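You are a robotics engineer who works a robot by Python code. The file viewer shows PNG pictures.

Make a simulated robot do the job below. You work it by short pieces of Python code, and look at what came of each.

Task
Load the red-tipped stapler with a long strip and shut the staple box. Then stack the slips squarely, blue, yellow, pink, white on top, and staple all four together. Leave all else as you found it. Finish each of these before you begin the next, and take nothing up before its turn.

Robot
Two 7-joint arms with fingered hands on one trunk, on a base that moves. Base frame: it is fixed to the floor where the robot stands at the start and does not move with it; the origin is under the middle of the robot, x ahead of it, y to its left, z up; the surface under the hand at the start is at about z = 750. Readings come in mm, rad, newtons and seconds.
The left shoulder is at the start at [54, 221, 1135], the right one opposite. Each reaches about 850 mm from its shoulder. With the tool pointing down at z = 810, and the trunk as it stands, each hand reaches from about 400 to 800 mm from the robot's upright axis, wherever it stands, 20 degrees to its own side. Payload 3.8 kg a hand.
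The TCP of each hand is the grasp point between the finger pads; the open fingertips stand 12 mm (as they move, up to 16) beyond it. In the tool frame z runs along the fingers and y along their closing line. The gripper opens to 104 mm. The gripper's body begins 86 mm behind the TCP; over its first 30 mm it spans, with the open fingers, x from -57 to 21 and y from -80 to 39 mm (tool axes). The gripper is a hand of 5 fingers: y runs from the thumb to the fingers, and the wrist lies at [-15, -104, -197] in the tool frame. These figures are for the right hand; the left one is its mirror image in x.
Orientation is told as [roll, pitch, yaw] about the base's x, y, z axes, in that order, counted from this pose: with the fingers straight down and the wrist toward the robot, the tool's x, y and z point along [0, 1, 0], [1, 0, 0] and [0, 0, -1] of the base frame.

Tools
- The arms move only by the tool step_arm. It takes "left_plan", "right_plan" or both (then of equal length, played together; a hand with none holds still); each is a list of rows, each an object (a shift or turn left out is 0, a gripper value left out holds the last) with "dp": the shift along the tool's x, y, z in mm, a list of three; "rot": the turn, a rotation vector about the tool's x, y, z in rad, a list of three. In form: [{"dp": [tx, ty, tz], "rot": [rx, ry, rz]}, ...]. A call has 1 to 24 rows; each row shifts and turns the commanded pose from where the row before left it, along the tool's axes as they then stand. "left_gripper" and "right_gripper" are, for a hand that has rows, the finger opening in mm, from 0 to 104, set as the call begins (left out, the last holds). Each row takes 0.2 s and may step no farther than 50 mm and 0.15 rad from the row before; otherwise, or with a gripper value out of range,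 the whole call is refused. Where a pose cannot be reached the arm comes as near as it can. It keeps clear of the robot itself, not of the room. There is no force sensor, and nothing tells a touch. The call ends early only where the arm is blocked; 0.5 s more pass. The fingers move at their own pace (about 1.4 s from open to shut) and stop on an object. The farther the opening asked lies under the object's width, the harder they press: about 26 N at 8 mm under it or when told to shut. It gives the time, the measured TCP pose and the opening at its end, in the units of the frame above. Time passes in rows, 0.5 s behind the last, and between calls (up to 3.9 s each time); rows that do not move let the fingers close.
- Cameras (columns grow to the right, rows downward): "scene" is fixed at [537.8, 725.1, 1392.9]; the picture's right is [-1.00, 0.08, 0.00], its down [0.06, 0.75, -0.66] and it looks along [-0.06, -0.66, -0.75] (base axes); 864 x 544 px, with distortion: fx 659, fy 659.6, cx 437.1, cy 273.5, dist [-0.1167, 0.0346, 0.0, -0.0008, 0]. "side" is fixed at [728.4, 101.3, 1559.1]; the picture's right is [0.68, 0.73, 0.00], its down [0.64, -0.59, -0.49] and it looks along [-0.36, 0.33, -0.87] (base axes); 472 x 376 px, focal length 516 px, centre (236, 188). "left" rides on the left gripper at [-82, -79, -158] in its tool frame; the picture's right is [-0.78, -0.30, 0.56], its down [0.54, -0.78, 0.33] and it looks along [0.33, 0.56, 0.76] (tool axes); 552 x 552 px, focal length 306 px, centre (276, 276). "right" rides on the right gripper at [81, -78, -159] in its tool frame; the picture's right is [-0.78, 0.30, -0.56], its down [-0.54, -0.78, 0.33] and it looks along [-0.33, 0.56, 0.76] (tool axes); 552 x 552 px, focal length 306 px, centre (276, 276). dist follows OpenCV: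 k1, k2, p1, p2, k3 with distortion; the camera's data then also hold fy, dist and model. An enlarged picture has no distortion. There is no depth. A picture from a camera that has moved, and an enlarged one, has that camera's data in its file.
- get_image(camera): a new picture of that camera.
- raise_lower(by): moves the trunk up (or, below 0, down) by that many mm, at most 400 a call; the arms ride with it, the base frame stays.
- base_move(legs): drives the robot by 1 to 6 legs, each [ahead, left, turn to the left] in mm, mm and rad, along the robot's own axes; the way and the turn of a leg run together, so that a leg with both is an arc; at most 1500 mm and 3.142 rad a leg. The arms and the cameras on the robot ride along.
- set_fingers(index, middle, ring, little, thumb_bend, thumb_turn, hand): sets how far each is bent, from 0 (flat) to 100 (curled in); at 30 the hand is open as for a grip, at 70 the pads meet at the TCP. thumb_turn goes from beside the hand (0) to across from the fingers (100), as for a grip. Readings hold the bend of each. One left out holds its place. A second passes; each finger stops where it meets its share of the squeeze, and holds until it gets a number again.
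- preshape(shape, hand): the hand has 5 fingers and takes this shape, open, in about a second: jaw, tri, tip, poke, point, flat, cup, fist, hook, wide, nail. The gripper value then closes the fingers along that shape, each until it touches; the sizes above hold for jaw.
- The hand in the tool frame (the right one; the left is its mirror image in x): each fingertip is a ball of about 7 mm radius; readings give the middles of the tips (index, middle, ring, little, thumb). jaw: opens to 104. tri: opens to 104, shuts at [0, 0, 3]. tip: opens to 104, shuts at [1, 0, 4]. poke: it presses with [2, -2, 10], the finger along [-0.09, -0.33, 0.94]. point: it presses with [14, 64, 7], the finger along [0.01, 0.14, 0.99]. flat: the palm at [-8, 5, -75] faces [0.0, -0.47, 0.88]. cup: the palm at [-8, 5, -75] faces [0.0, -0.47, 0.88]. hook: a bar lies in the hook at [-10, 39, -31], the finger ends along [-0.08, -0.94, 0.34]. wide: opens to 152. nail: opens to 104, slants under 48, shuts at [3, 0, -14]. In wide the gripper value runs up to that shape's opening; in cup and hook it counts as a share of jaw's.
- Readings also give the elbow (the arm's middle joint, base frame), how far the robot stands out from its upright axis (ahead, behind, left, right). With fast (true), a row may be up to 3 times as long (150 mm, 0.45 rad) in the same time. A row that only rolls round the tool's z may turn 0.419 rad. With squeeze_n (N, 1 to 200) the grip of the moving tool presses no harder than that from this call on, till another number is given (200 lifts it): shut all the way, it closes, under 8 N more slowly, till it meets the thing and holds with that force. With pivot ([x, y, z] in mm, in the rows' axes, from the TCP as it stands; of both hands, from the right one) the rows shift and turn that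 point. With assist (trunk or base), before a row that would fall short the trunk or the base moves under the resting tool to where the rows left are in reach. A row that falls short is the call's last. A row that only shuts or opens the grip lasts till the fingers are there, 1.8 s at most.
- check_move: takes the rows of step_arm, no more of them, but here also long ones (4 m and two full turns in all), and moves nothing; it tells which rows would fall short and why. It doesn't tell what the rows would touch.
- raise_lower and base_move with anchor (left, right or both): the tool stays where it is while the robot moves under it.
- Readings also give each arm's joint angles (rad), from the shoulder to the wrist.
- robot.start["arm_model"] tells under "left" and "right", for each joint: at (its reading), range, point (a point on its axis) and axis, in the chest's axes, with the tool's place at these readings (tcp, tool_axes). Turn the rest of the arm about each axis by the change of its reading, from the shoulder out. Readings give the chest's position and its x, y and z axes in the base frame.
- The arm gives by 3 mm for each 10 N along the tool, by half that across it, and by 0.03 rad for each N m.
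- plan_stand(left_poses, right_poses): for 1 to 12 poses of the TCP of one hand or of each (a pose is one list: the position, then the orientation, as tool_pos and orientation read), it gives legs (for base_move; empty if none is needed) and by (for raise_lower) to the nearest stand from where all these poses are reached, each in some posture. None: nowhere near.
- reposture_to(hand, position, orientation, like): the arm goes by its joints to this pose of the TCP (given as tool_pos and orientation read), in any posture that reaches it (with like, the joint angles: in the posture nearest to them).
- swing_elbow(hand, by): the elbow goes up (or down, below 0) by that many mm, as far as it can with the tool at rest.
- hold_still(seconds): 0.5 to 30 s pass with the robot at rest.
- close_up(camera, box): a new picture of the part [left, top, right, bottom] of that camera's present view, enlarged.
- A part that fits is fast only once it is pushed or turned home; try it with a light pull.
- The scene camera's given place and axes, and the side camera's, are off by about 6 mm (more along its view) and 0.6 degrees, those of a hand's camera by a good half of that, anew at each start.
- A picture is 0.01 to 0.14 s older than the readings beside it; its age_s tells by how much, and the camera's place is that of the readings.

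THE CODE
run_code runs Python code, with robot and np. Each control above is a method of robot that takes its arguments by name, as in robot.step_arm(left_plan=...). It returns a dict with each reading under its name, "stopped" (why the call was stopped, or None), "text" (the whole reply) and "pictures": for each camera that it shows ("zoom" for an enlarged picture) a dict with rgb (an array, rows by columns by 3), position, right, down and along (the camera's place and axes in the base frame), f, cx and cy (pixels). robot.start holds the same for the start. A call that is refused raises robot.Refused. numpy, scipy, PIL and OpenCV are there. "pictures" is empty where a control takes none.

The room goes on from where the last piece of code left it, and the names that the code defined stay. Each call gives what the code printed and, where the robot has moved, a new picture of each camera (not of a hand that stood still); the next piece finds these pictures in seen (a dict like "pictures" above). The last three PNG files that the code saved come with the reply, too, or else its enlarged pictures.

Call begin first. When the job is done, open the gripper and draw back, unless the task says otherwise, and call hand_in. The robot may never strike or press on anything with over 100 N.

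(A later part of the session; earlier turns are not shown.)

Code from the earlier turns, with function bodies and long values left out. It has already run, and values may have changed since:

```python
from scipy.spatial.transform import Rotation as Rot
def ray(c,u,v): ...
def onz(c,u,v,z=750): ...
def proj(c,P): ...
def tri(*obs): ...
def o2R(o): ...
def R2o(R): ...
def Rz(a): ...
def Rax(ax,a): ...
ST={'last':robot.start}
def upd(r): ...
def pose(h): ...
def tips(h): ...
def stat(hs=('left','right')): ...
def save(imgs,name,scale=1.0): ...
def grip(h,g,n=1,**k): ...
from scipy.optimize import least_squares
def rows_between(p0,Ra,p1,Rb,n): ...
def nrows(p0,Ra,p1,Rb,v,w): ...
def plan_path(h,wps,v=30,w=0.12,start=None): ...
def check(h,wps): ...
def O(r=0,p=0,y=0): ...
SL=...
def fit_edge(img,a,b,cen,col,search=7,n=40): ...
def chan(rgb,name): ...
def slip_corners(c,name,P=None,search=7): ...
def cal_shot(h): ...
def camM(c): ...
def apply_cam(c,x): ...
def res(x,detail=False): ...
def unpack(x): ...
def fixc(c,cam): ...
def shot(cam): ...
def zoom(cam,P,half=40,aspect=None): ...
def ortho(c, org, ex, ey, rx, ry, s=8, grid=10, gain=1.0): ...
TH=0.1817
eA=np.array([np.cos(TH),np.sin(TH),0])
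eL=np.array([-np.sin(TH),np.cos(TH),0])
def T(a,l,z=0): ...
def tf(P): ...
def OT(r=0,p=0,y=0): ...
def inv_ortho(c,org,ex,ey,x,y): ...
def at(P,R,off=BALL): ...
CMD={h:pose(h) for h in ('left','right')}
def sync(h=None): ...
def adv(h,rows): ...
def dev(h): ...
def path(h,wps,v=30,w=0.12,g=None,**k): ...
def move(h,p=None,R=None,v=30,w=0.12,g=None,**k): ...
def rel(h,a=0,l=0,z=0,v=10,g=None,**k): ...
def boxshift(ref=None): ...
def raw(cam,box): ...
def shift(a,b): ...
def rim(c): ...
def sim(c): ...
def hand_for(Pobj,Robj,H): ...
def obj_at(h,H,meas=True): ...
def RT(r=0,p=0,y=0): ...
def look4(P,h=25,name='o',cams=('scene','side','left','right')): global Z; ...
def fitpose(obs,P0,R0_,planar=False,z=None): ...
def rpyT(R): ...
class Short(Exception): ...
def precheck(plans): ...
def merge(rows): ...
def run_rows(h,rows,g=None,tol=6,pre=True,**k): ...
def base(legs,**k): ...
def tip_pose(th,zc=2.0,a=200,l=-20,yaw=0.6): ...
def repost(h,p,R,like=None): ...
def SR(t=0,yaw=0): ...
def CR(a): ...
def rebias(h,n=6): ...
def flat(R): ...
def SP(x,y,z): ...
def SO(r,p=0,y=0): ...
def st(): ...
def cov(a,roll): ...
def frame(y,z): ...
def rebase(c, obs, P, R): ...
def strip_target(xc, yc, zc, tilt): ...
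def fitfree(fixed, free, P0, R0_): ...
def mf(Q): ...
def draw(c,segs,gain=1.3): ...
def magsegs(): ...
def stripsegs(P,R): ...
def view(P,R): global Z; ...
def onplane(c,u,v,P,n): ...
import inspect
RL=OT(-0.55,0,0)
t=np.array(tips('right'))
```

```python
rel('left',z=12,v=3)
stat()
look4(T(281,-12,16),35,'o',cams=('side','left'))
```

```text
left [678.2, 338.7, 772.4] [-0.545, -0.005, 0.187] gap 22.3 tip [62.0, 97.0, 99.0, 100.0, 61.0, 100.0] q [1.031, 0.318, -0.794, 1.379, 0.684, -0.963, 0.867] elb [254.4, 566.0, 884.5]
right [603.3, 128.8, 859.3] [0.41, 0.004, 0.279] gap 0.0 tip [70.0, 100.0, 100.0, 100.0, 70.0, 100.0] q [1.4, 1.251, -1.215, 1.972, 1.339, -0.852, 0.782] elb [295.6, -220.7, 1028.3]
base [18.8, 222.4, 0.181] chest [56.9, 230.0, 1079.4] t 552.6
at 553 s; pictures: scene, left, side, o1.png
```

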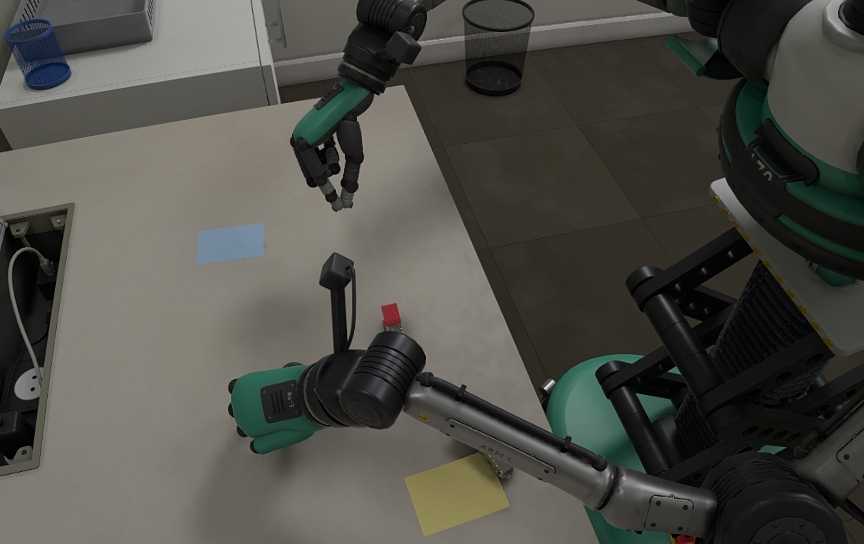

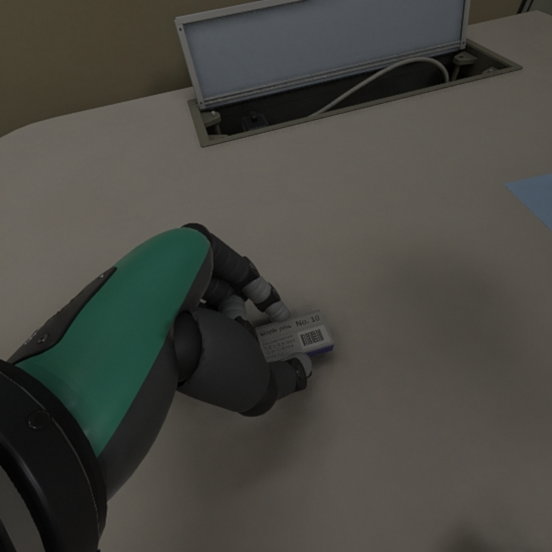

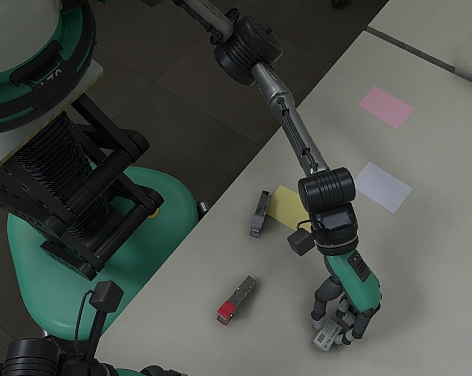

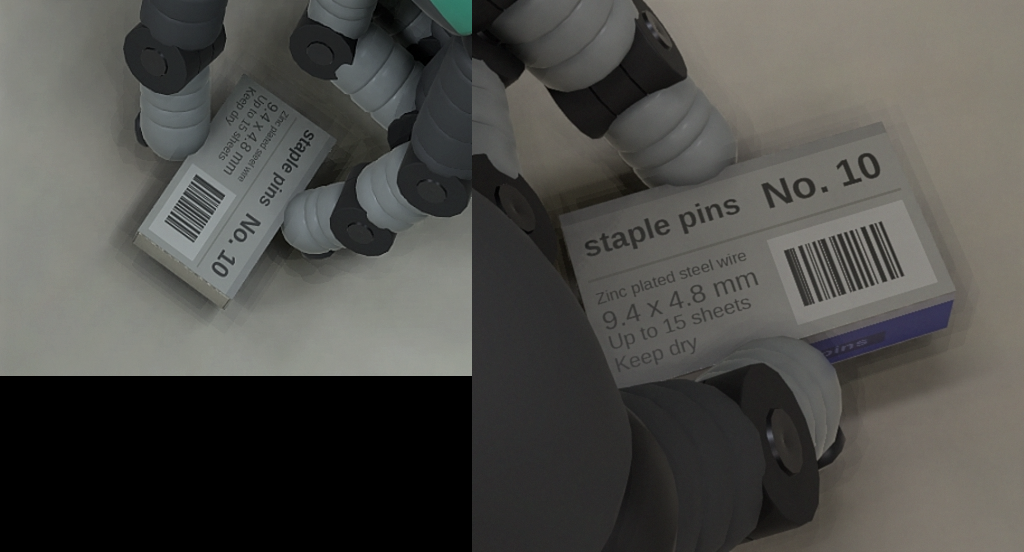

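```python
pL0,RL0=CMD['left']
base([[82,0,0]]);stat()
tgt=at(T(467.5-0.5,23.4+3,21),RL)
move('left',tgt,RL,v=12)
print(dev('left'))
rel('left',z=-11.3,v=2.5)
t=np.array(tips('left'));print(tf(t[0]),tf(t[4]),tf((t[0]+t[4])/2))
grip('left',40,4,squeeze_n=5)
rel('left',z=35,v=6)
move('left',T(300,140,120),OT(-0.4,0,-0.2),v=30)
look4(T(467,23,6),40,'o',cams=('scene','side'))
```

```text
left [759.4, 353.8, 770.7] [-0.545, -0.003, 0.187] gap 22.3 tip [62.0, 97.0, 99.0, 100.0, 61.0, 100.0] q [1.03, 0.319, -0.794, 1.379, 0.686, -0.963, 0.867] elb [333.4, 583.1, 885.4]
right [683.7, 145.4, 858.0] [0.41, 0.004, 0.279] gap 0.0 tip [70.0, 100.0, 100.0, 100.0, 70.0, 100.0] q [1.4, 1.253, -1.213, 1.974, 1.339, -0.852, 0.782] elb [376.8, -206.2, 1030.6]
base [101.3, 240.1, 0.185] chest [140.2, 246.6, 1078.9] t 554.3
(array([-1.84,  0.07,  0.6 ]), array([-1. ,  1. , -0.7]))
left off by [0.58 3.28 1.2 ] [ 1.  -0.  -0.7]
[484.78  28.4   10.74] [449.48  29.26  11.52] [467.13  28.83  11.13]
at 564 s; pictures: scene, right, left, side, o1.png
```

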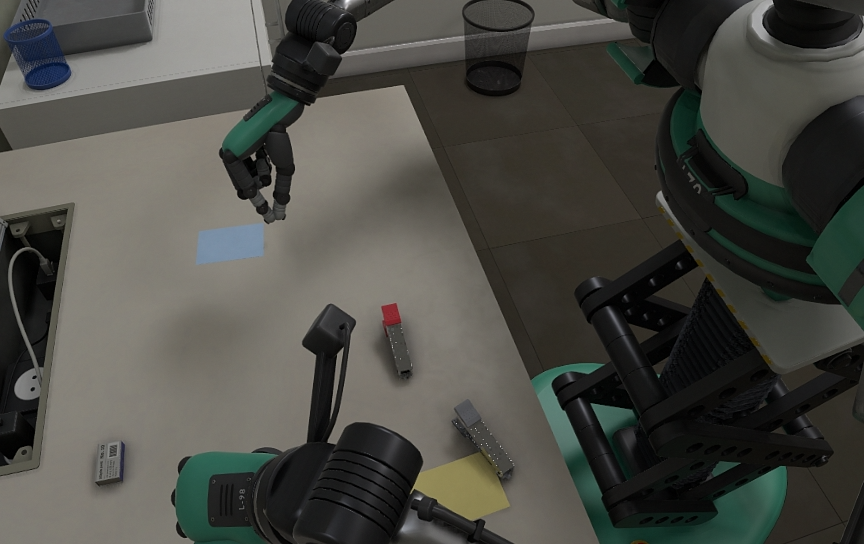

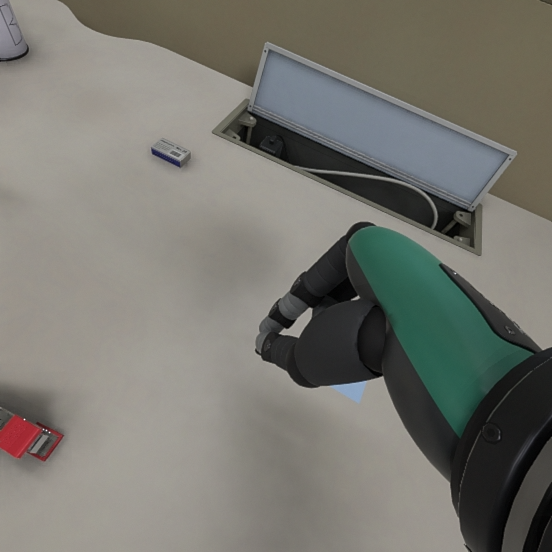

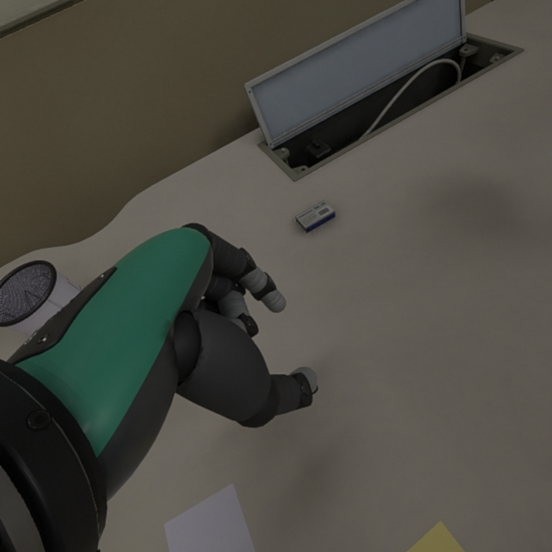

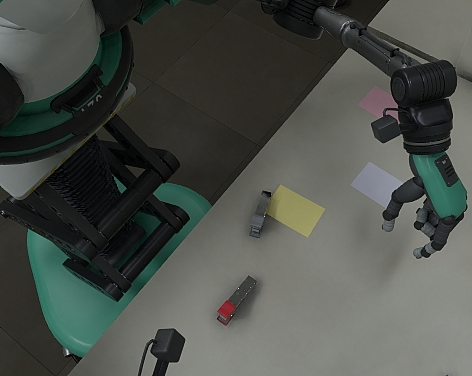

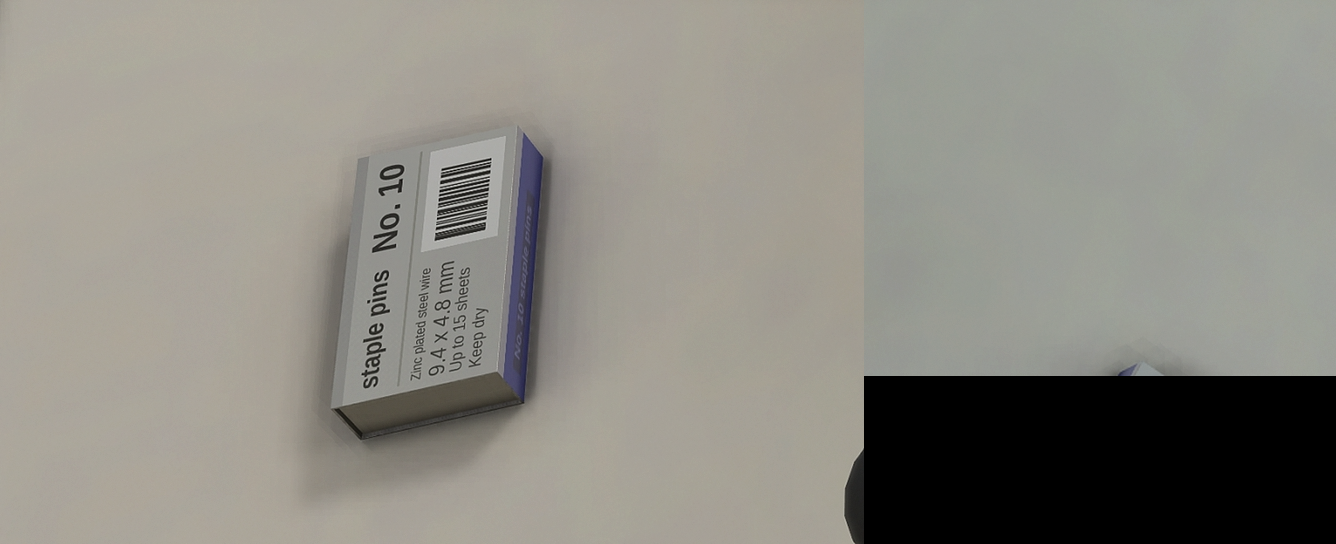

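```python
import time; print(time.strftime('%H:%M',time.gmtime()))
AM=robot.start['arm_model']
print(AM.keys() if hasattr(AM,'keys') else AM)
print(AM['left'])
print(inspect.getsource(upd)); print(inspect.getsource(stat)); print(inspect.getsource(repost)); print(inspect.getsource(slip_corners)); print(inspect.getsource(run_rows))
for k,v in SL.items(): print(k,[tf(p) for p in v] if np.ndim(v)==2 else v)
```

```text
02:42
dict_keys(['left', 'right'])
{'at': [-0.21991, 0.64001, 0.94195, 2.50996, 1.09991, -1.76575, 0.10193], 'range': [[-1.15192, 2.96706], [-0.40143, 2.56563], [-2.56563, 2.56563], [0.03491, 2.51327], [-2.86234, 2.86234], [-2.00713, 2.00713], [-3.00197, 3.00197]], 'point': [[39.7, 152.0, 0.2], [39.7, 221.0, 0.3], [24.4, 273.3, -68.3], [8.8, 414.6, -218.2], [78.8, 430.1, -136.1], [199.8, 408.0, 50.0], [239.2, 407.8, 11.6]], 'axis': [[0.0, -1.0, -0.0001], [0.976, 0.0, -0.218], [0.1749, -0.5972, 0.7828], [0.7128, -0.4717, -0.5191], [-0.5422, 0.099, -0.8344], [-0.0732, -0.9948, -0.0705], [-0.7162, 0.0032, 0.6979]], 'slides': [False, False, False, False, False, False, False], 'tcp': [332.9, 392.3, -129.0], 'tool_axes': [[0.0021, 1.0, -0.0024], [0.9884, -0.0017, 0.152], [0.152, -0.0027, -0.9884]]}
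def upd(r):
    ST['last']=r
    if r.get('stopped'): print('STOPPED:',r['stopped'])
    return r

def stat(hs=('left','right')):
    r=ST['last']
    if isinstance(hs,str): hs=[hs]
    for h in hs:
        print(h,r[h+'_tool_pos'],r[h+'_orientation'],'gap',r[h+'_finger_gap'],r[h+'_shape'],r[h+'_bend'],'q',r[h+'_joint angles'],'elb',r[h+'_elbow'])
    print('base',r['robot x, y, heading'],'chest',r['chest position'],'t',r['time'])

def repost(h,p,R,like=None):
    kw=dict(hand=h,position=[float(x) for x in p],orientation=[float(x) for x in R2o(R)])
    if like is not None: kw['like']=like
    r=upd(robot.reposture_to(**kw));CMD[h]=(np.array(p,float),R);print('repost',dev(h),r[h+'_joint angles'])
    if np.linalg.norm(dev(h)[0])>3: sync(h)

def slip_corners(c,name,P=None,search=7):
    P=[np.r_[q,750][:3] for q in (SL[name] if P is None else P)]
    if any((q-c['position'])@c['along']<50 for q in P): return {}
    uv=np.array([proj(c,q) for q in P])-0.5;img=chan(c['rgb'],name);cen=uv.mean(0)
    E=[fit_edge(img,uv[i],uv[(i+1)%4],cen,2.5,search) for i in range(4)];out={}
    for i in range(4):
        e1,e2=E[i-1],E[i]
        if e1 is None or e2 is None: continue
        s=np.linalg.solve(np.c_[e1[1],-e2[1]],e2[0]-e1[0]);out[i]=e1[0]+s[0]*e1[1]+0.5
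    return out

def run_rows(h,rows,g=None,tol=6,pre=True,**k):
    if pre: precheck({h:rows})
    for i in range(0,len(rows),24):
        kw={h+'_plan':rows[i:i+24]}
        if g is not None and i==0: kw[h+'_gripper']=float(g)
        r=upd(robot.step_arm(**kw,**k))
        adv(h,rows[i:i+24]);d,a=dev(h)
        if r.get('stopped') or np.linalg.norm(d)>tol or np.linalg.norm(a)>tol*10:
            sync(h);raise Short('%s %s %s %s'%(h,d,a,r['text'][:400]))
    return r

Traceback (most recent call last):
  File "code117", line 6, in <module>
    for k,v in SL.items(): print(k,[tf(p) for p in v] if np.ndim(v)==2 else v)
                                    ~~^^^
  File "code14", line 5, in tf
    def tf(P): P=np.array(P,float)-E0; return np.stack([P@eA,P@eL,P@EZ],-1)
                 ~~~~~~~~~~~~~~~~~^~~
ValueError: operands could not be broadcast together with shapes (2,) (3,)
at 564 s; pictures: none, as the robot has not moved
```

```python
for k,v in SL.items(): print(k,[tf(np.r_[p,750][:3])[:2] for p in v])
r=ST['last'];print([k for k in r.keys() if 'chest' in k]); print({k:r[k] for k in r if 'chest' in k or 'stands' in k or 'out' in k})
def fk(h,q,full=False):
    M=AM[h];R=np.eye(3);t=np.zeros(3);pts=[]
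    for i in range(7):
        P=np.array(M['point'][i]);ax=np.array(M['axis'][i]);ax=ax/np.linalg.norm(ax)
        pts.append(R@P+t)
        Ri=Rot.from_rotvec(ax*(q[i]-M['at'][i])).as_matrix()
        t=t+R@(P-Ri@P);R=R@Ri
    p=R@np.array(M['tcp'])+t;Rt=R@np.array(M['tool_axes']).T
    return (p,Rt,pts) if full else (p,Rt)
def chest():
    r=ST['last'];ks=[k for k in r if 'chest' in k and 'position' not in k]
    A=np.array([r[k] for k in ks]).reshape(3,3)
    return np.array(r['chest position']),A.T
pc,Rc=chest();print(pc,Rc)
for h in ('left','right'):
    p,R=fk(h,ST['last'][h+'_joint angles']);pm,Rm=pose(h);print(pc+Rc@p-pm,Rot.from_matrix(Rc@R@Rm.T).as_rotvec())
```

```text
blue [array([ 365.18, -317.79]), array([ 273.61, -307.06]), array([ 279.9 , -245.18]), array([ 369.86, -253.57])]
yellow [array([169.38, 110.65]), array([165.83, 174.34]), array([ 74.9 , 168.07]), array([ 78.27, 104.51])]
white [array([179.13, 307.63]), array([269.91, 303.66]), array([265.77, 242.4 ]), array([177.36, 245.43])]
pink [array([ 98.65, 474.42]), array([187.84, 471.25]), array([185.49, 408.64]), array([ 96.77, 412.74])]
['chest position', 'chest axes']
{"left joints allow a turn about the tool's z of": [1.92, -2.618], 'stands out': [654.0, 360.0, 486.0, 561.0], 'chest position': [138.1, 246.6, 1078.8], 'chest axes': [[0.9559, 0.1789, -0.233], [-0.1839, 0.9829, 0.0], [0.229, 0.0429, 0.9725]]}
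[ 138.1  246.6 1078.8] [[ 0.96 -0.18  0.23]
 [ 0.18  0.98  0.04]
 [-0.23  0.    0.97]]
[ 0.16 -1.47  0.96] [-0.  0.  0.]
[0.27 0.05 0.68] [ 0. -0. -0.]
at 564 s; pictures: none, as the robot has not moved
```

```python
SLP={'blue':[(813.9,53.6),(723.1,44.6),(716.9,109.5),(807.6,118.4)],'yellow':[(543.2,437.7),(526.7,500.5),(438.4,477.5),(455.1,414.3)],
'white':[(515.5,633.8),(606,645.8),(614.7,581.2),(524.1,569)],'pink':[(406,783.4),(496.5,793.9),(504,729.1),(413.4,718.8)]}
for k,v in SLP.items(): print(k,[tf(np.r_[p,750])[:2] for p in v])
def ik(h,p,R,q0,pc=None,Rc=None,reg=0.3):
    if pc is None: pc,Rc=chest()
    pl=Rc.T@(p-pc);Rl=Rc.T@R;rg=np.array(AM[h]['range'])
    lo,hi=rg[:,0]+0.06,rg[:,1]-0.06;q0=np.clip(q0,lo+1e-3,hi-1e-3)
    def f(q):
        a,B=fk(h,q);return np.r_[a-pl,Rot.from_matrix(B@Rl.T).as_rotvec()*200,reg*(q-q0)]
    s=least_squares(f,q0,bounds=(lo,hi),max_nfev=60)
    a,B,pts=fk(h,s.x,True)
    return s.x,np.linalg.norm(s.fun[:6]),[pc+Rc@x for x in pts]
pc,Rc=chest();print('chest',tf(pc))
for yaw in (0,-0.4,0.4):
  for dl in (-100,50,200,350):
    for da in (300,380,460,540,620):
        P=pc+da*eA+dl*eL;P[2]=750
        R=Rz(yaw)@OT(0,-np.pi/2,0)
        q,e,pts=ik('left',P,R,np.array([0.2,0.6,0.3,2.0,0.6,-1.2,0.3]))
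        print(yaw,dl,da,'e %.1f'%e,q,'elb',(tf(pts[3])-tf(P)).round(0))
```

```text
blue [array([ 363.95, -312.88]), array([ 273.02, -305.33]), array([ 278.65, -240.37]), array([ 369.46, -248.01])]
yellow [array([167.11, 113.81]), array([162.23, 178.56]), array([ 71.23, 171.89]), array([ 76.23, 106.72])]
white [array([175.3 , 311.69]), array([266.48, 307.14]), array([263.37, 242.03]), array([172.05, 246.4 ])]
pink [array([ 94.64, 478.61]), array([185.55, 472.59]), array([181.21, 407.5 ]), array([ 90.25, 413.74])]
chest [-265.85   -0.94  328.8 ]
0 -100 300 e 0.0 [-0.3  -0.27 -0.65  1.32  0.03  1.35 -0.7 ] elb [-382.  225.   70.]
0 -100 380 e 0.0 [-0.11 -0.34 -0.55  1.22  0.05  1.26 -0.65] elb [-409.  209.   57.]
0 -100 460 e 0.0 [ 0.17 -0.34 -0.54  1.03  0.21  1.23 -0.67] elb [-415.  209.   49.]
0 -100 540 e 0.0 [ 0.53 -0.34 -0.63  0.67  0.5   1.31 -0.68] elb [-401.  207.   69.]
0 -100 620 e 18.6 [ 0.98 -0.34 -1.56  0.28  1.62  1.42 -0.62] elb [-402.  196.  124.]
0 50 300 e 0.0 [-0.47 -0.01 -0.44  1.69  0.08  1.25 -0.45] elb [-432.  154.   81.]
0 50 380 e 0.0 [-0.27 -0.07 -0.39  1.6   0.1   1.13 -0.42] elb [-459.  139.   53.]
0 50 460 e 0.0 [-0.04 -0.12 -0.33  1.44  0.11  1.05 -0.39] elb [-475.  125.   35.]
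0 50 540 e 0.0 [ 0.21 -0.17 -0.27  1.2   0.12  1.03 -0.36] elb [-479.  115.   33.]
0 50 620 e 0.0 [ 0.54 -0.2  -0.2   0.81  0.13  1.11 -0.32] elb [-470.  107.   56.]
0 200 300 e 0.0 [-0.58  0.14 -0.11  1.82  0.15  1.23 -0.15] elb [-452.   57.   99.]
0 200 380 e 0.0 [-0.35  0.12 -0.11  1.73  0.17  1.09 -0.14] elb [-479.   53.   62.]
0 200 460 e 0.0 [-0.11  0.11 -0.12  1.57  0.18  1.   -0.13] elb [-493.   49.   36.]
0 200 540 e 0.0 [ 0.15  0.09 -0.12  1.34  0.18  0.97 -0.12] elb [-498.   43.   27.]
0 200 620 e 0.0 [ 0.45  0.06 -0.13  1.    0.17  1.02 -0.09] elb [-492.   36.   41.]
0 350 300 e 0.0 [-0.57  0.25  0.22  1.71  0.22  1.26  0.19] elb [-444.  -51.  103.]
0 350 380 e 0.0 [-0.34  0.29  0.17  1.62  0.23  1.13  0.16] elb [-470.  -42.   71.]
0 350 460 e 0.0 [-0.1   0.32  0.09  1.46  0.24  1.05  0.14] elb [-484.  -35.   49.]
0 350 540 e 0.0 [0.18 0.33 0.01 1.22 0.23 1.03 0.15] elb [-488.  -35.   42.]
0 350 620 e 0.0 [ 0.51  0.31 -0.07  0.84  0.2   1.09  0.17] elb [-477.  -43.   60.]
-0.4 -100 300 e 0.0 [-0.24 -0.   -0.7   1.52  0.    1.11 -0.39] elb [-377.  301.   50.]
-0.4 -100 380 e 0.0 [-0.06 -0.06 -0.64  1.41  0.03  1.03 -0.31] elb [-403.  284.   35.]
-0.4 -100 460 e 0.0 [ 0.16 -0.13 -0.57  1.22  0.04  1.   -0.24] elb [-419.  267.   31.]
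-0.4 -100 540 e 0.0 [ 0.42 -0.21 -0.49  0.91  0.04  1.04 -0.17] elb [-423.  247.   47.]
-0.4 -100 620 e 5.6 [ 0.94 -0.3  -0.95  0.19  0.67  1.29 -0.15] elb [-393.  214.  123.]
-0.4 50 300 e 0.0 [-0.4   0.28 -0.46  1.77  0.07  1.14 -0.15] elb [-409.  238.   75.]
-0.4 50 380 e 0.0 [-0.19  0.23 -0.43  1.66  0.09  1.04 -0.08] elb [-436.  225.   47.]
-0.4 50 460 e 0.0 [ 0.04  0.18 -0.42  1.49  0.1   0.98 -0.02] elb [-452.  210.   30.]
-0.4 50 540 e 0.0 [ 0.29  0.11 -0.41  1.23  0.09  0.98  0.05] elb [-459.  192.   30.]
-0.4 50 620 e 0.0 [ 0.6   0.02 -0.39  0.82  0.07  1.07  0.12] elb [-453.  167.   56.]
-0.4 200 300 e 0.0 [-0.52  0.44 -0.12  1.77  0.14  1.26  0.14] elb [-424.  141.  106.]
-0.4 200 380 e 0.0 [-0.28  0.43 -0.16  1.67  0.15  1.14  0.19] elb [-449.  139.   73.]
-0.4 200 460 e 0.0 [-0.02  0.41 -0.21  1.5   0.15  1.07  0.23] elb [-463.  131.   51.]
-0.4 200 540 e 0.0 [ 0.26  0.37 -0.29  1.24  0.15  1.06  0.28] elb [-468.  119.   45.]
-0.4 200 620 e 0.0 [ 0.58  0.27 -0.32  0.83  0.09  1.14  0.35] elb [-460.   91.   62.]
-0.4 350 300 e 0.0 [-0.51  0.53  0.17  1.55  0.19  1.43  0.47] elb [-410.   24.  117.]
-0.4 350 380 e 0.0 [-0.27  0.58  0.07  1.44  0.2   1.32  0.48] elb [-434.   32.   92.]
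-0.4 350 460 e 0.0 [ 0.02  0.59 -0.05  1.25  0.19  1.26  0.5 ] elb [-446.   31.   75.]
-0.4 350 540 e 0.0 [ 0.35  0.54 -0.18  0.95  0.14  1.27  0.55] elb [-444.   17.   72.]
-0.4 350 620 e 2.8 [ 0.9   0.4  -0.41  0.19  0.12  1.51  0.6 ] elb [-392.  -26.  121.]
0.4 -100 300 e 0.0 [ 0.01 -0.34 -0.95  0.96  0.53  1.78 -1.19] elb [-304.  200.   55.]
0.4 -100 380 e 0.0 [ 0.31 -0.34 -1.06  0.82  0.85  1.79 -1.21] elb [-307.  199.   55.]
0.4 -100 460 e 6.7 [ 0.73 -0.34 -1.57  0.62  1.61  1.91 -1.17] elb [-295.  196.   87.]
0.4 -100 540 e 26.4 [ 0.87 -0.34 -1.57  0.53  1.75  1.74 -1.08] elb [-345.  196.  106.]
0.4 -100 620 e 51.9 [ 0.99 -0.34 -1.57  0.44  1.86  1.55 -0.99] elb [-400.  196.  127.]
0.4 50 300 e 0.0 [-0.46 -0.31 -0.4   1.52  0.09  1.45 -0.71] elb [-416.   72.   91.]
0.4 50 380 e 0.0 [-0.24 -0.34 -0.34  1.42  0.13  1.35 -0.73] elb [-440.   64.   65.]
0.4 50 460 e 0.0 [ 0.03 -0.34 -0.3   1.25  0.23  1.29 -0.77] elb [-450.   65.   48.]
0.4 50 540 e 0.0 [ 0.33 -0.34 -0.25  0.96  0.32  1.31 -0.78] elb [-447.   66.   51.]
0.4 50 620 e 1.4 [ 0.88 -0.34 -0.47  0.19  0.74  1.56 -0.7 ] elb [-397.   61.  120.]
0.4 200 300 e 0.0 [-0.56 -0.17 -0.12  1.77  0.16  1.3  -0.43] elb [-446.  -32.   97.]
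0.4 200 380 e 0.0 [-0.33 -0.19 -0.08  1.68  0.17  1.17 -0.46] elb [-470.  -38.   62.]
0.4 200 460 e 0.0 [-0.08 -0.21 -0.04  1.51  0.18  1.1  -0.48] elb [-483.  -41.   39.]
0.4 200 540 e 0.0 [ 0.19 -0.21  0.    1.27  0.19  1.08 -0.49] elb [-486.  -39.   33.]
0.4 200 620 e 0.0 [ 0.51 -0.19  0.04  0.89  0.22  1.15 -0.49] elb [-476.  -31.   51.]
0.4 350 300 e 0.0 [-0.53 -0.07  0.23  1.79  0.23  1.19 -0.1 ] elb [-442. -142.   89.]
0.4 350 380 e 0.0 [-0.3  -0.03  0.21  1.69  0.24  1.07 -0.17] elb [-467. -133.   54.]
0.4 350 460 e 0.0 [-0.07 -0.    0.19  1.53  0.24  1.   -0.22] elb [-481. -125.   32.]
0.4 350 540 e 0.0 [ 0.19  0.03  0.16  1.29  0.25  0.99 -0.26] elb [-485. -117.   27.]
0.4 350 620 e 0.0 [ 0.5   0.06  0.12  0.91  0.26  1.06 -0.27] elb [-477. -107.   47.]
at 564 s; pictures: none, as the robot has not moved
```

```python
def bpos():
    x,y,hd=ST['last']['robot x, y, heading'];t=tf([x,y,750]);return t[0],t[1],hd-TH
def goto(a,l,hd=0,**k):
    a0,l0,h0=bpos();d=Rz(-h0)@np.array([a-a0,l-l0,0])
    base([[float(d[0]),float(d[1]),float(hd-h0) if abs(hd-h0)>0.015 else 0]],**k);print('base at',np.round(bpos(),3))
goto(-500,-80)
upd(robot.preshape(shape='flat',hand='right'))
p,R=pose('right');print(((np.array(tips('right'))-p)@R));stat('right')
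```

```text
base at [-502.99  -74.19    0.  ]
[[  8.8  94.1 -21.2]
 [-12.1  98.1 -11.6]
 [-32.7  91.  -17.9]
 [-56.1  63.  -24.4]
 [ 44.7  54.  -45.9]]
right [504.0, 31.6, 860.5] [0.41, 0.004, 0.279] gap 0.0 flat [1.0, 6.0, 6.0, 21.0, 32.0, 12.0] q [1.4, 1.251, -1.215, 1.972, 1.339, -0.852, 0.782] elb [200.3, -319.8, 1034.9]
base [-81.5, 131.9, 0.186] chest [-40.4, 132.5, 1078.9] t 566.9
at 567 s; pictures: scene, right, left, side
```

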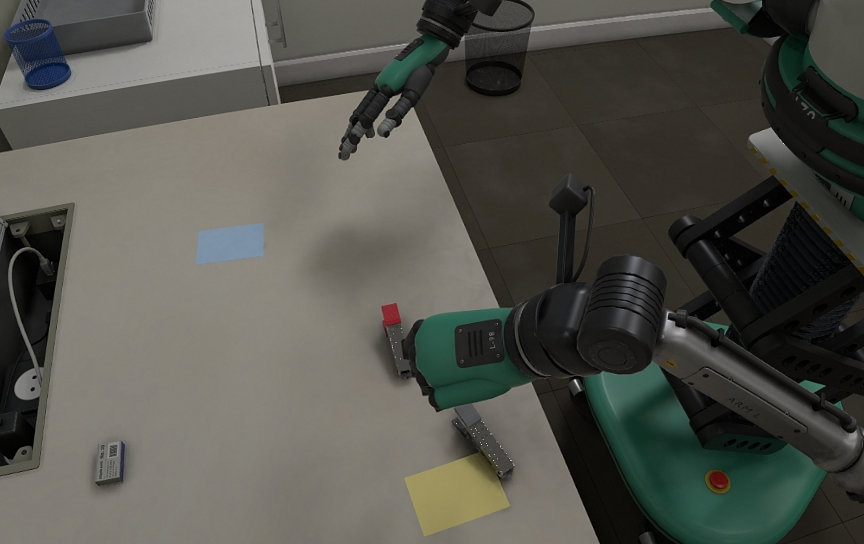

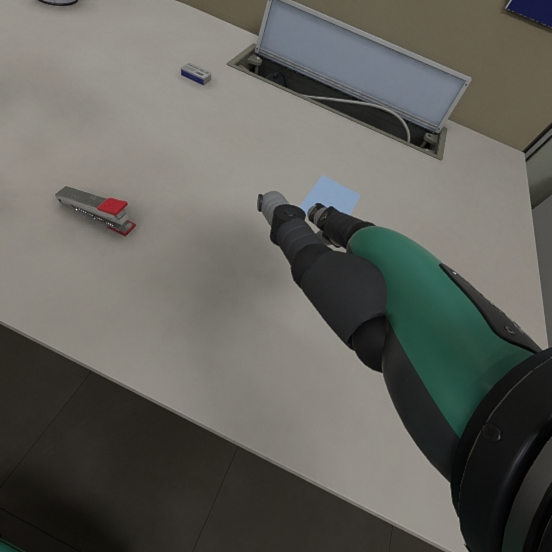

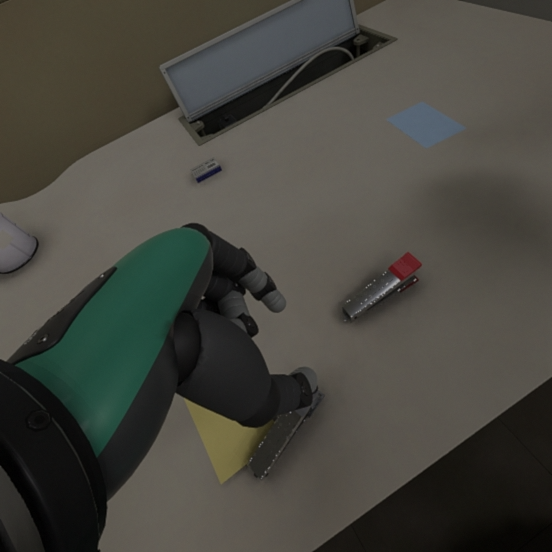

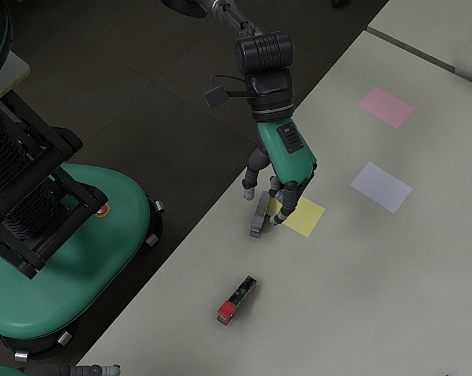

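```python
def ttool(h):
    p,R=pose(h);return (np.array(tips(h))-p)@R
for b in [(5,0,5),(10,4,10),(14,8,12)]:
    upd(robot.set_fingers(index=b[0],middle=b[1],ring=b[2],little=0,thumb_bend=15,thumb_turn=5,hand='right'))
    print(b,ST['last']['right_bend']);print(ttool('right'))
```

```text
(5, 0, 5) [0.0, 0.0, 3.0, 1.0, 33.0, 6.0]
[[ 10.6  95.1 -22.2]
 [-10.7 106.9 -19.1]
 [-32.1  94.1 -19.8]
 [-53.5  75.4 -35.2]
 [ 67.3  40.1 -47.1]]
(10, 4, 10) [8.0, 4.0, 7.0, 0.0, 33.0, 6.0]
[[  9.6  87.4 -14.9]
 [-11.2 101.1 -14.2]
 [-31.3  90.4 -14.2]
 [-55.4  78.  -38. ]
 [ 90.4  15.6 -51.9]]
(14, 8, 12) [14.0, 6.0, 8.0, 0.0, 34.0, 6.0]
[[  9.   80.7  -9.7]
 [-10.9  97.9 -11.6]
 [-30.3  88.7 -15.4]
 [-56.2  78.7 -40.8]
 [104.3 -12.  -65. ]]
at 571 s; pictures: scene, right, side
```

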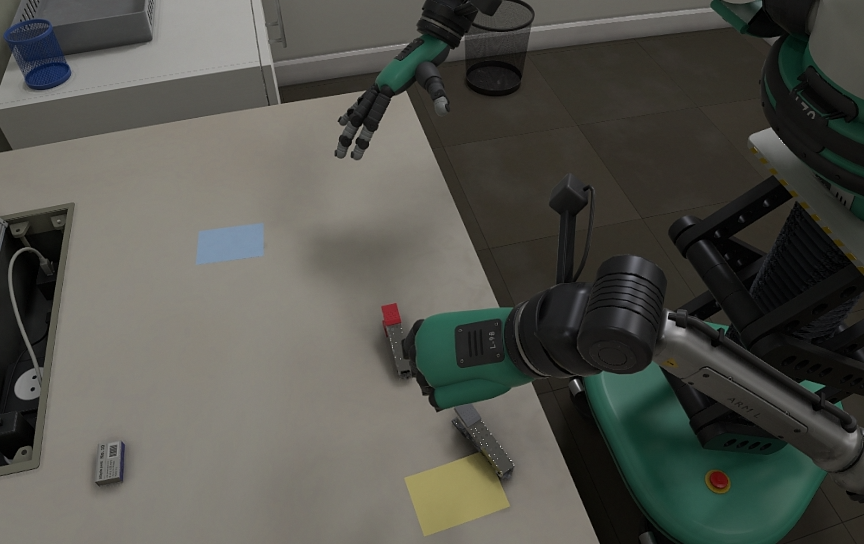

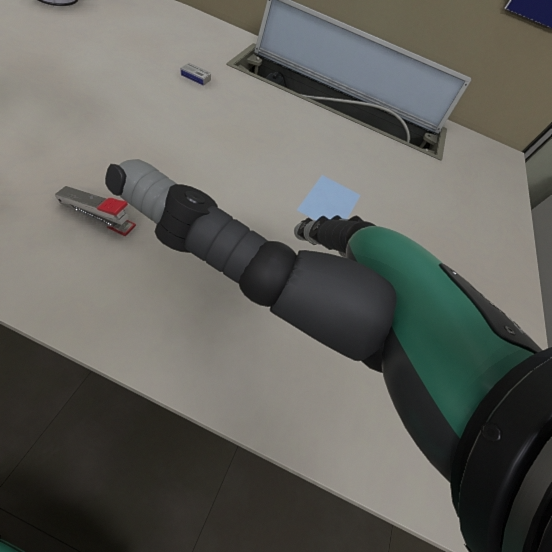

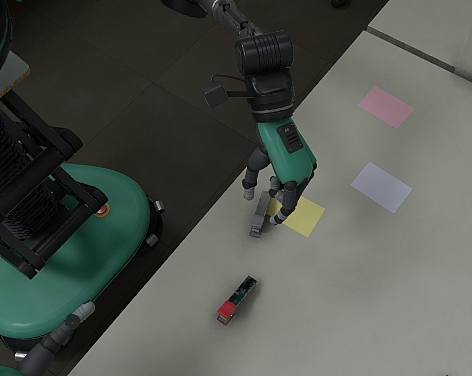

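```python
run_rows('right',[{'dp':[0,0,0]}],squeeze_n=10)
upd(robot.set_fingers(index=11,middle=4,ring=10,little=0,thumb_bend=25,thumb_turn=20,hand='right'))
upd(robot.hold_still(seconds=1.0))
tt=ttool('right');print(tt,ST['last']['right_bend'])
PADR=tt[:3].mean(0);print(PADR)
def slip_pose(P4):
    # centre and yaw (table frame) of the long axis, nearest to 0
    Q=np.array([tf(np.r_[p,750][:3]) for p in P4]);c=Q.mean(0)
    e=[Q[(i+1)%4]-Q[i] for i in range(4)];ang=[]
    for v in e:
        a=np.arctan2(v[1],v[0])+(0 if np.linalg.norm(v)>78 else np.pi/2)
        ang.append((a+np.pi/2)%np.pi-np.pi/2)
    return c[0],c[1],float(np.mean(ang))
for k in SLP: print(k,np.round(slip_pose(SLP[k]),3))
a0,l0,y0=slip_pose(SLP['blue'])
Rb=OT(0,0,0.25+y0)
print(check('right',[(at(T(a0,l0,30),Rb,PADR),Rb),(at(T(a0,l0,5),Rb,PADR),Rb),(at(T(40,l0,5),OT(0,0,0.25),PADR),OT(0,0,0.25)),(at(T(35,-150,5),OT(0,0,0.25),PADR),OT(0,0,0.25))]))
```

```text
[[  8.9  80.5 -10.1]
 [-10.8 101.4 -14.5]
 [-30.3  87.  -13.5]
 [-54.2  75.6 -34.5]
 [100.1 -45.1 -56.7]] [12.0, 4.0, 10.0, 0.0, 34.0, 21.0]
[-10.73  89.63 -12.7 ]
blue [ 321.27 -276.65   -0.09]
yellow [119.2  142.75   0.08]
white [219.3  276.81  -0.05]
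pink [137.91 443.11  -0.07]
every row is in reach
right fingertips at the last pose, as now bent (base frame): [[445.0, 168.0, 751.0], [472.0, 158.0, 755.0], [466.0, 134.0, 754.0], [466.0, 108.0, 776.0], [293.0, 198.0, 797.0]]
at 574 s; pictures: scene, right, side
```

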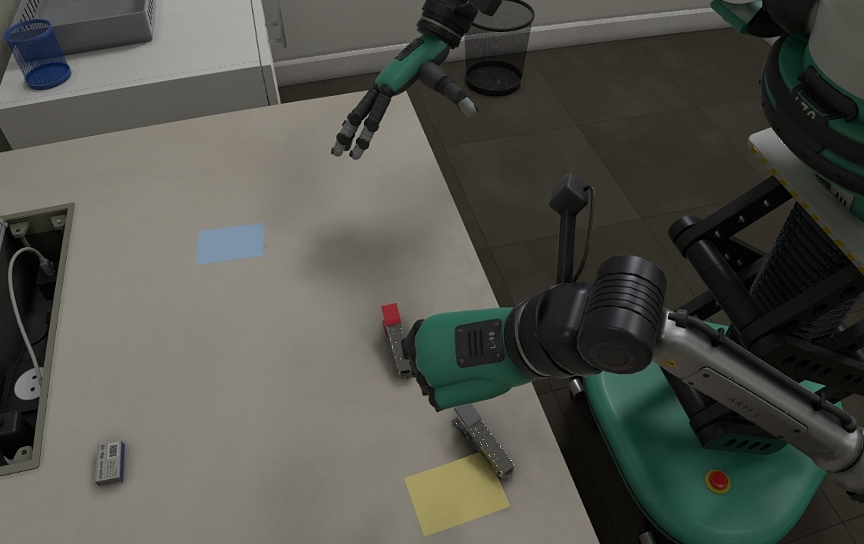

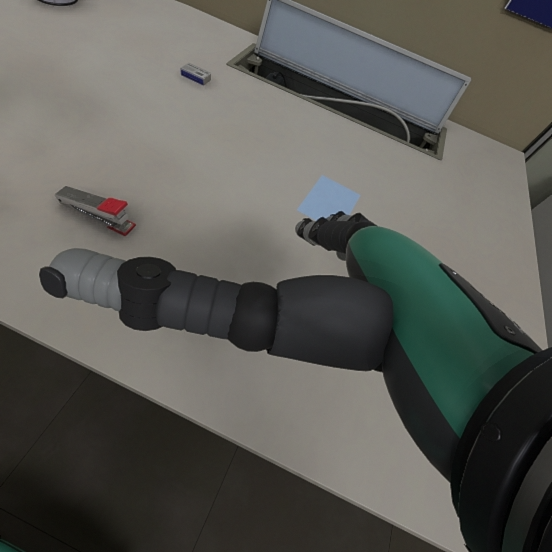

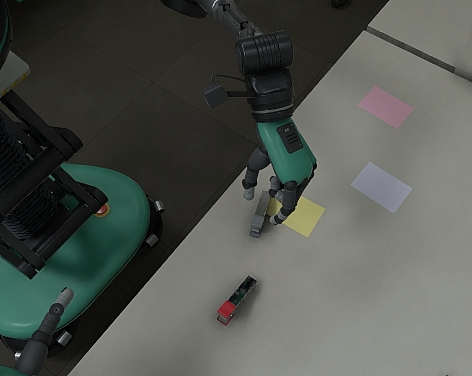

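```python
def padframe(h,i=0,j=2,pitch=0.0):
    tt=ttool(h);off=(tt[i]+tt[j])/2;R0=OT(0,pitch,0)
    d=R0@(tt[i]-tt[j]);d/=np.linalg.norm(d);dh=d.copy();dh[2]=0;dh/=np.linalg.norm(dh)
    ax=np.cross(d,dh);R=Rot.from_rotvec(ax/np.linalg.norm(ax)*np.arcsin(np.linalg.norm(ax))).as_matrix()@R0 if np.linalg.norm(ax)>1e-6 else R0
    return off,R
def ptips(h,idx=(0,1,2)):
    t=np.array(tips(h));print(h,'tips',[tf(t[i]).round(1).tolist() for i in idx],'bend',ST['last'][h+'_bend'],'dev',dev(h)[0].round(1))
OFFR,RP0=padframe('right',pitch=0.06)
Rb=Rz(0.2+y0)@RP0
path('right',[(at(T(a0+5,l0,50),Rb,OFFR),Rb),(at(T(a0+5,l0,20),Rb,OFFR),Rb)],v=25,w=0.1)
rebias('right',4);ptips('right')
for z in (10,8,6,4.5):
    move('right',at(T(a0+5,l0,z),Rb,OFFR),Rb,v=3);print(z,end=' ');ptips('right')
look4(T(a0,l0,5),65,'o',cams=('scene','right'))
```

```text
rebias right [ 0.84  0.71 -0.35]
right tips [[324.4, -255.4, 20.5], [345.4, -273.0, 20.8], [333.4, -294.0, 19.5]] bend [11.0, 4.0, 10.0, 0.0, 34.0, 21.0] dev [0.5 1.1 0. ]
10 right tips [[322.3, -255.3, 12.1], [343.2, -274.5, 12.9], [331.2, -295.5, 11.6]] bend [11.0, 4.0, 10.0, 0.0, 34.0, 21.0] dev [-0.8  0.1  1.8]
8 right tips [[323.0, -256.8, 9.0], [343.3, -274.3, 9.6], [331.3, -295.4, 8.3]] bend [11.0, 4.0, 10.0, 0.0, 34.0, 21.0] dev [-0.7  0.1  0.5]
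6 right tips [[320.8, -257.0, 6.9], [343.5, -274.3, 8.8], [331.5, -295.3, 7.4]] bend [12.0, 4.0, 10.0, 1.0, 34.0, 21.0] dev [-0.4  0.2  1. ]
4.5 right tips [[321.3, -258.0, 7.1], [343.8, -275.6, 8.7], [331.7, -296.6, 7.2]] bend [12.0, 4.0, 10.0, 0.0, 34.0, 21.0] dev [-0.1 -0.8  2.1]
at 583 s; pictures: scene, right, side, o1.png
```

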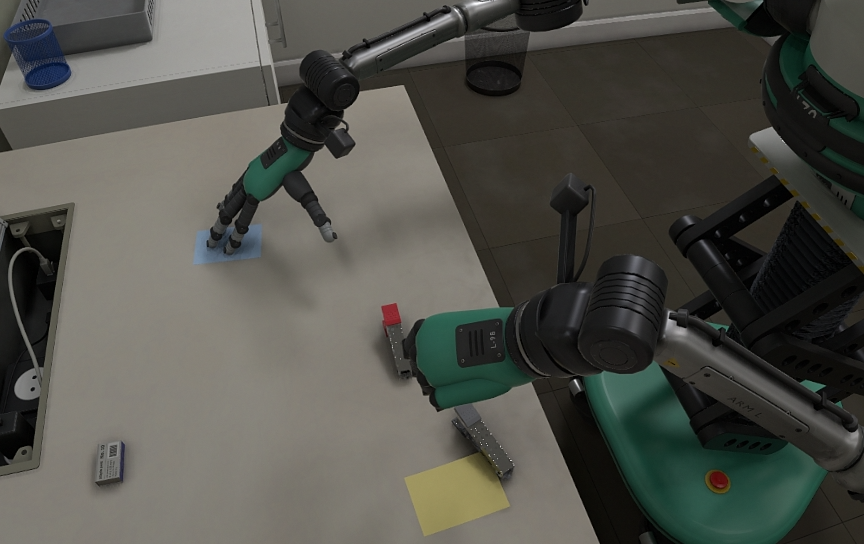

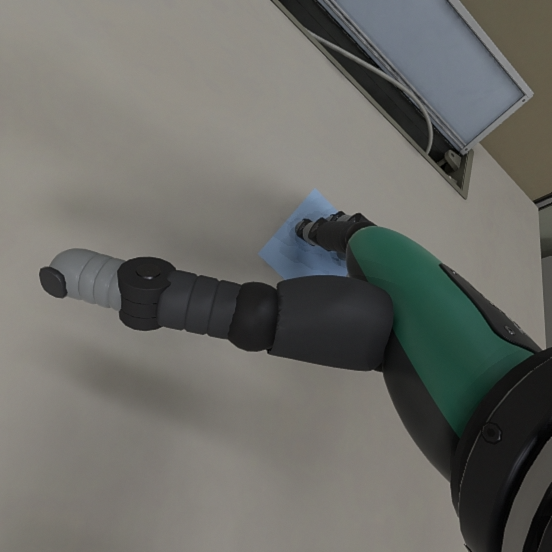

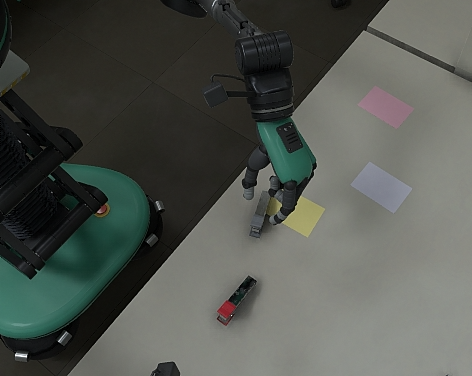

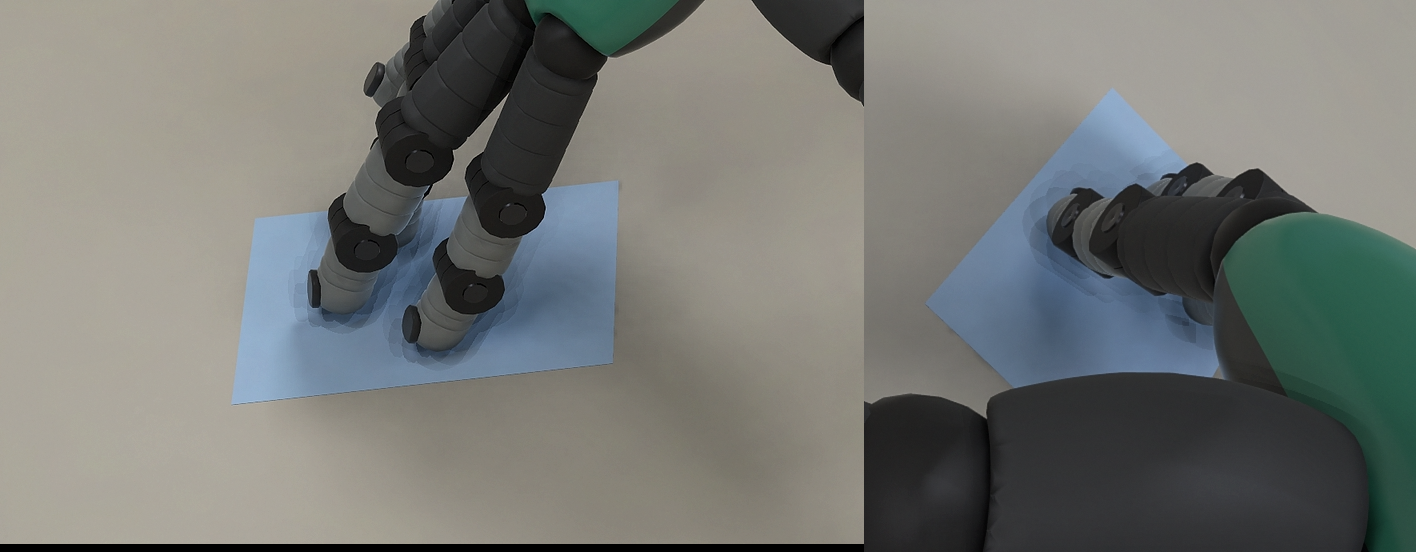

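```python
move('right',at(T(a0+5-60,l0,4.5),Rb,OFFR),Rb,v=6);ptips('right')
look4(T(a0-60,l0,5),65,'o',cams=('scene','right'))
def rect(a,l,y,z=0.2):
    u=np.array([np.cos(y),np.sin(y)]);w_=np.array([-u[1],u[0]])
    return [T(*(np.array([a,l])+sx*45.65*u+sy*32.6*w_),z) for sx,sy in ((1,1),(-1,1),(-1,-1),(1,-1))]
cs=slip_corners(Z['scene'],'blue',rect(a0-58,l0,y0),search=25)
print({i:tf(onz(Z['scene'],*cs[i],750.2)) for i in cs})
```

```text
right tips [[262.1, -256.0, 7.0], [283.4, -274.7, 7.4], [270.8, -294.6, 6.3]] bend [11.0, 4.0, 10.0, 0.0, 34.0, 21.0] dev [-0.5  0.1  0.8]
{0: array([ 315.34, -247.93,    0.2 ]), 1: array([ 224.85, -236.7 ,    0.2 ]), 2: array([ 216.92, -301.24,    0.2 ]), 3: array([ 307.44, -312.33,    0.2 ])}
at 585 s; pictures: scene, right, side, o1.png
```

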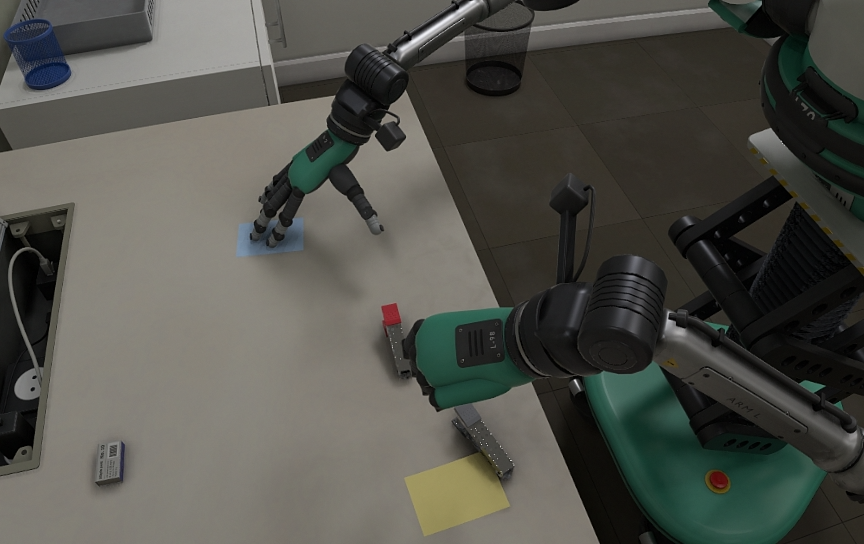

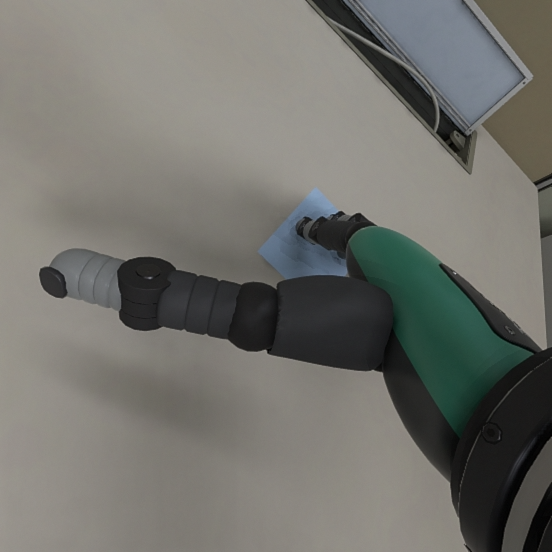

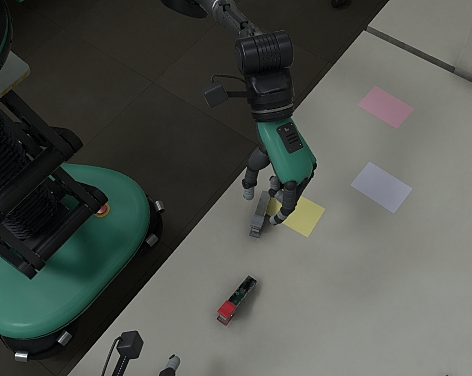

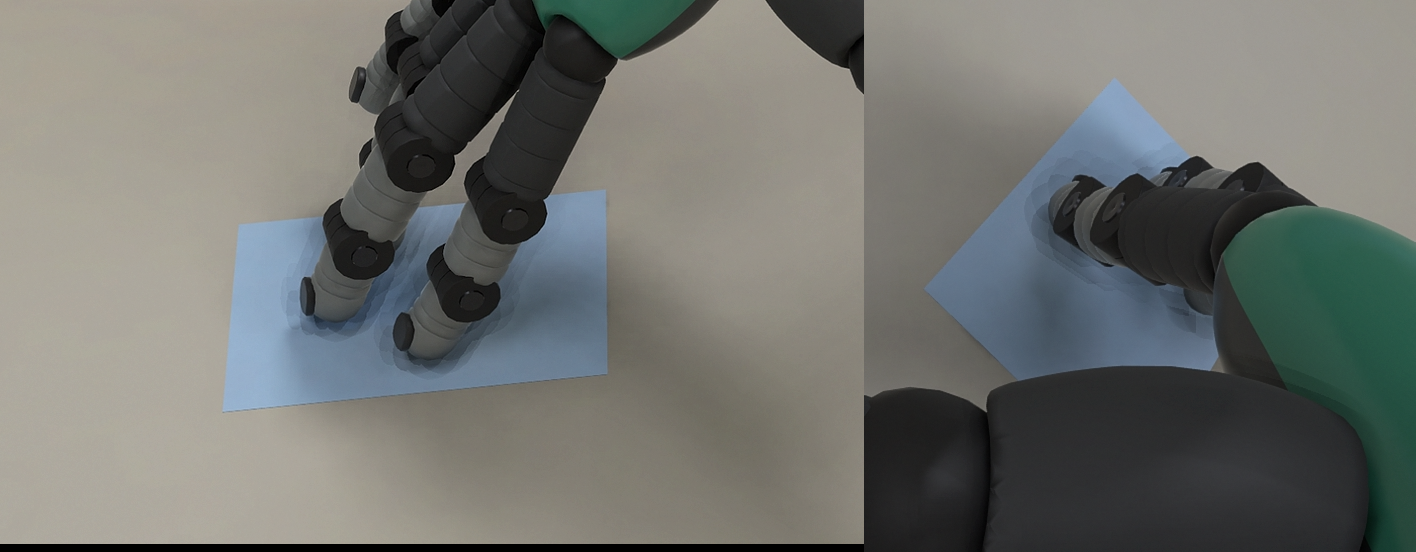

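```python
def meas_slip(name,a,l,y,cams=('scene',),search=25,z=0.2,verbose=True):
    out=[]
    for cam in cams:
        c=zoom(cam,T(a,l,0),62,None if cam=='scene' else 1.0);Z[cam]=c
        P=rect(a,l,y,z)
        for s in (search,6):
            cs=slip_corners(c,name,P,search=s)
            if len(cs)<2: break
            Q={i:tf(onz(c,*cs[i],750+z))[:2] for i in cs}
            def f(x): return np.concatenate([tf(rect(*x)[i])[:2]-Q[i] for i in Q])
            sol=least_squares(f,[a,l,y]);P=rect(*sol.x,z)
        else:
            if verbose: print(name,cam,np.round(sol.x[:2],2),'yaw %.4f'%sol.x[2],'n',len(cs),'res %.2f'%np.abs(sol.fun).max())
            out.append(sol.x)
    return np.mean(out,0) if out else None
def slide_to(h,cur,tgt,v=10,w=0.05):
    # moves the hand rigidly with the slip from cur (a,l,yaw) to tgt
    p,R=CMD[h];C0=T(cur[0],cur[1],0);C1=T(tgt[0],tgt[1],0);D=Rz(tgt[2]-cur[2])
    return move(h,C1+D@(p-C0),D@R,v=v,w=w)
cur=meas_slip('blue',266,-274.5,-0.122)
slide_to('right',cur,(70,-265,0),v=12);ptips('right')
cur=meas_slip('blue',70,-265,0)
slide_to('right',cur,(42,-150,0),v=10);ptips('right')
cur=meas_slip('blue',42,-150,0,cams=('scene','side'))
save([Z['scene']['rgb'],Z['side']['rgb']],'a.png')
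```

```text
blue scene [ 266.18 -274.51] yaw -0.1222 n 4 res 0.15
right tips [[64.1, -248.1, 7.3], [86.8, -262.9, 8.0], [76.6, -284.1, 6.8]] bend [11.0, 4.0, 10.0, 0.0, 34.0, 21.0] dev [-0.8  0.8  0.8]
blue scene [  69.63 -265.24] yaw -0.0121 n 4 res 0.20
right tips [[38.5, -132.2, 6.8], [61.4, -146.7, 7.4], [52.5, -169.9, 6.2]] bend [11.0, 4.0, 9.0, 0.0, 34.0, 21.0] dev [1.3 1.6 0.3]
blue scene [  43.1  -150.39] yaw 0.0023 n 4 res 0.17
blue side [  42.87 -150.54] yaw 0.0025 n 2 res 0.06
at 592 s; pictures: scene, right, side, a.png
```

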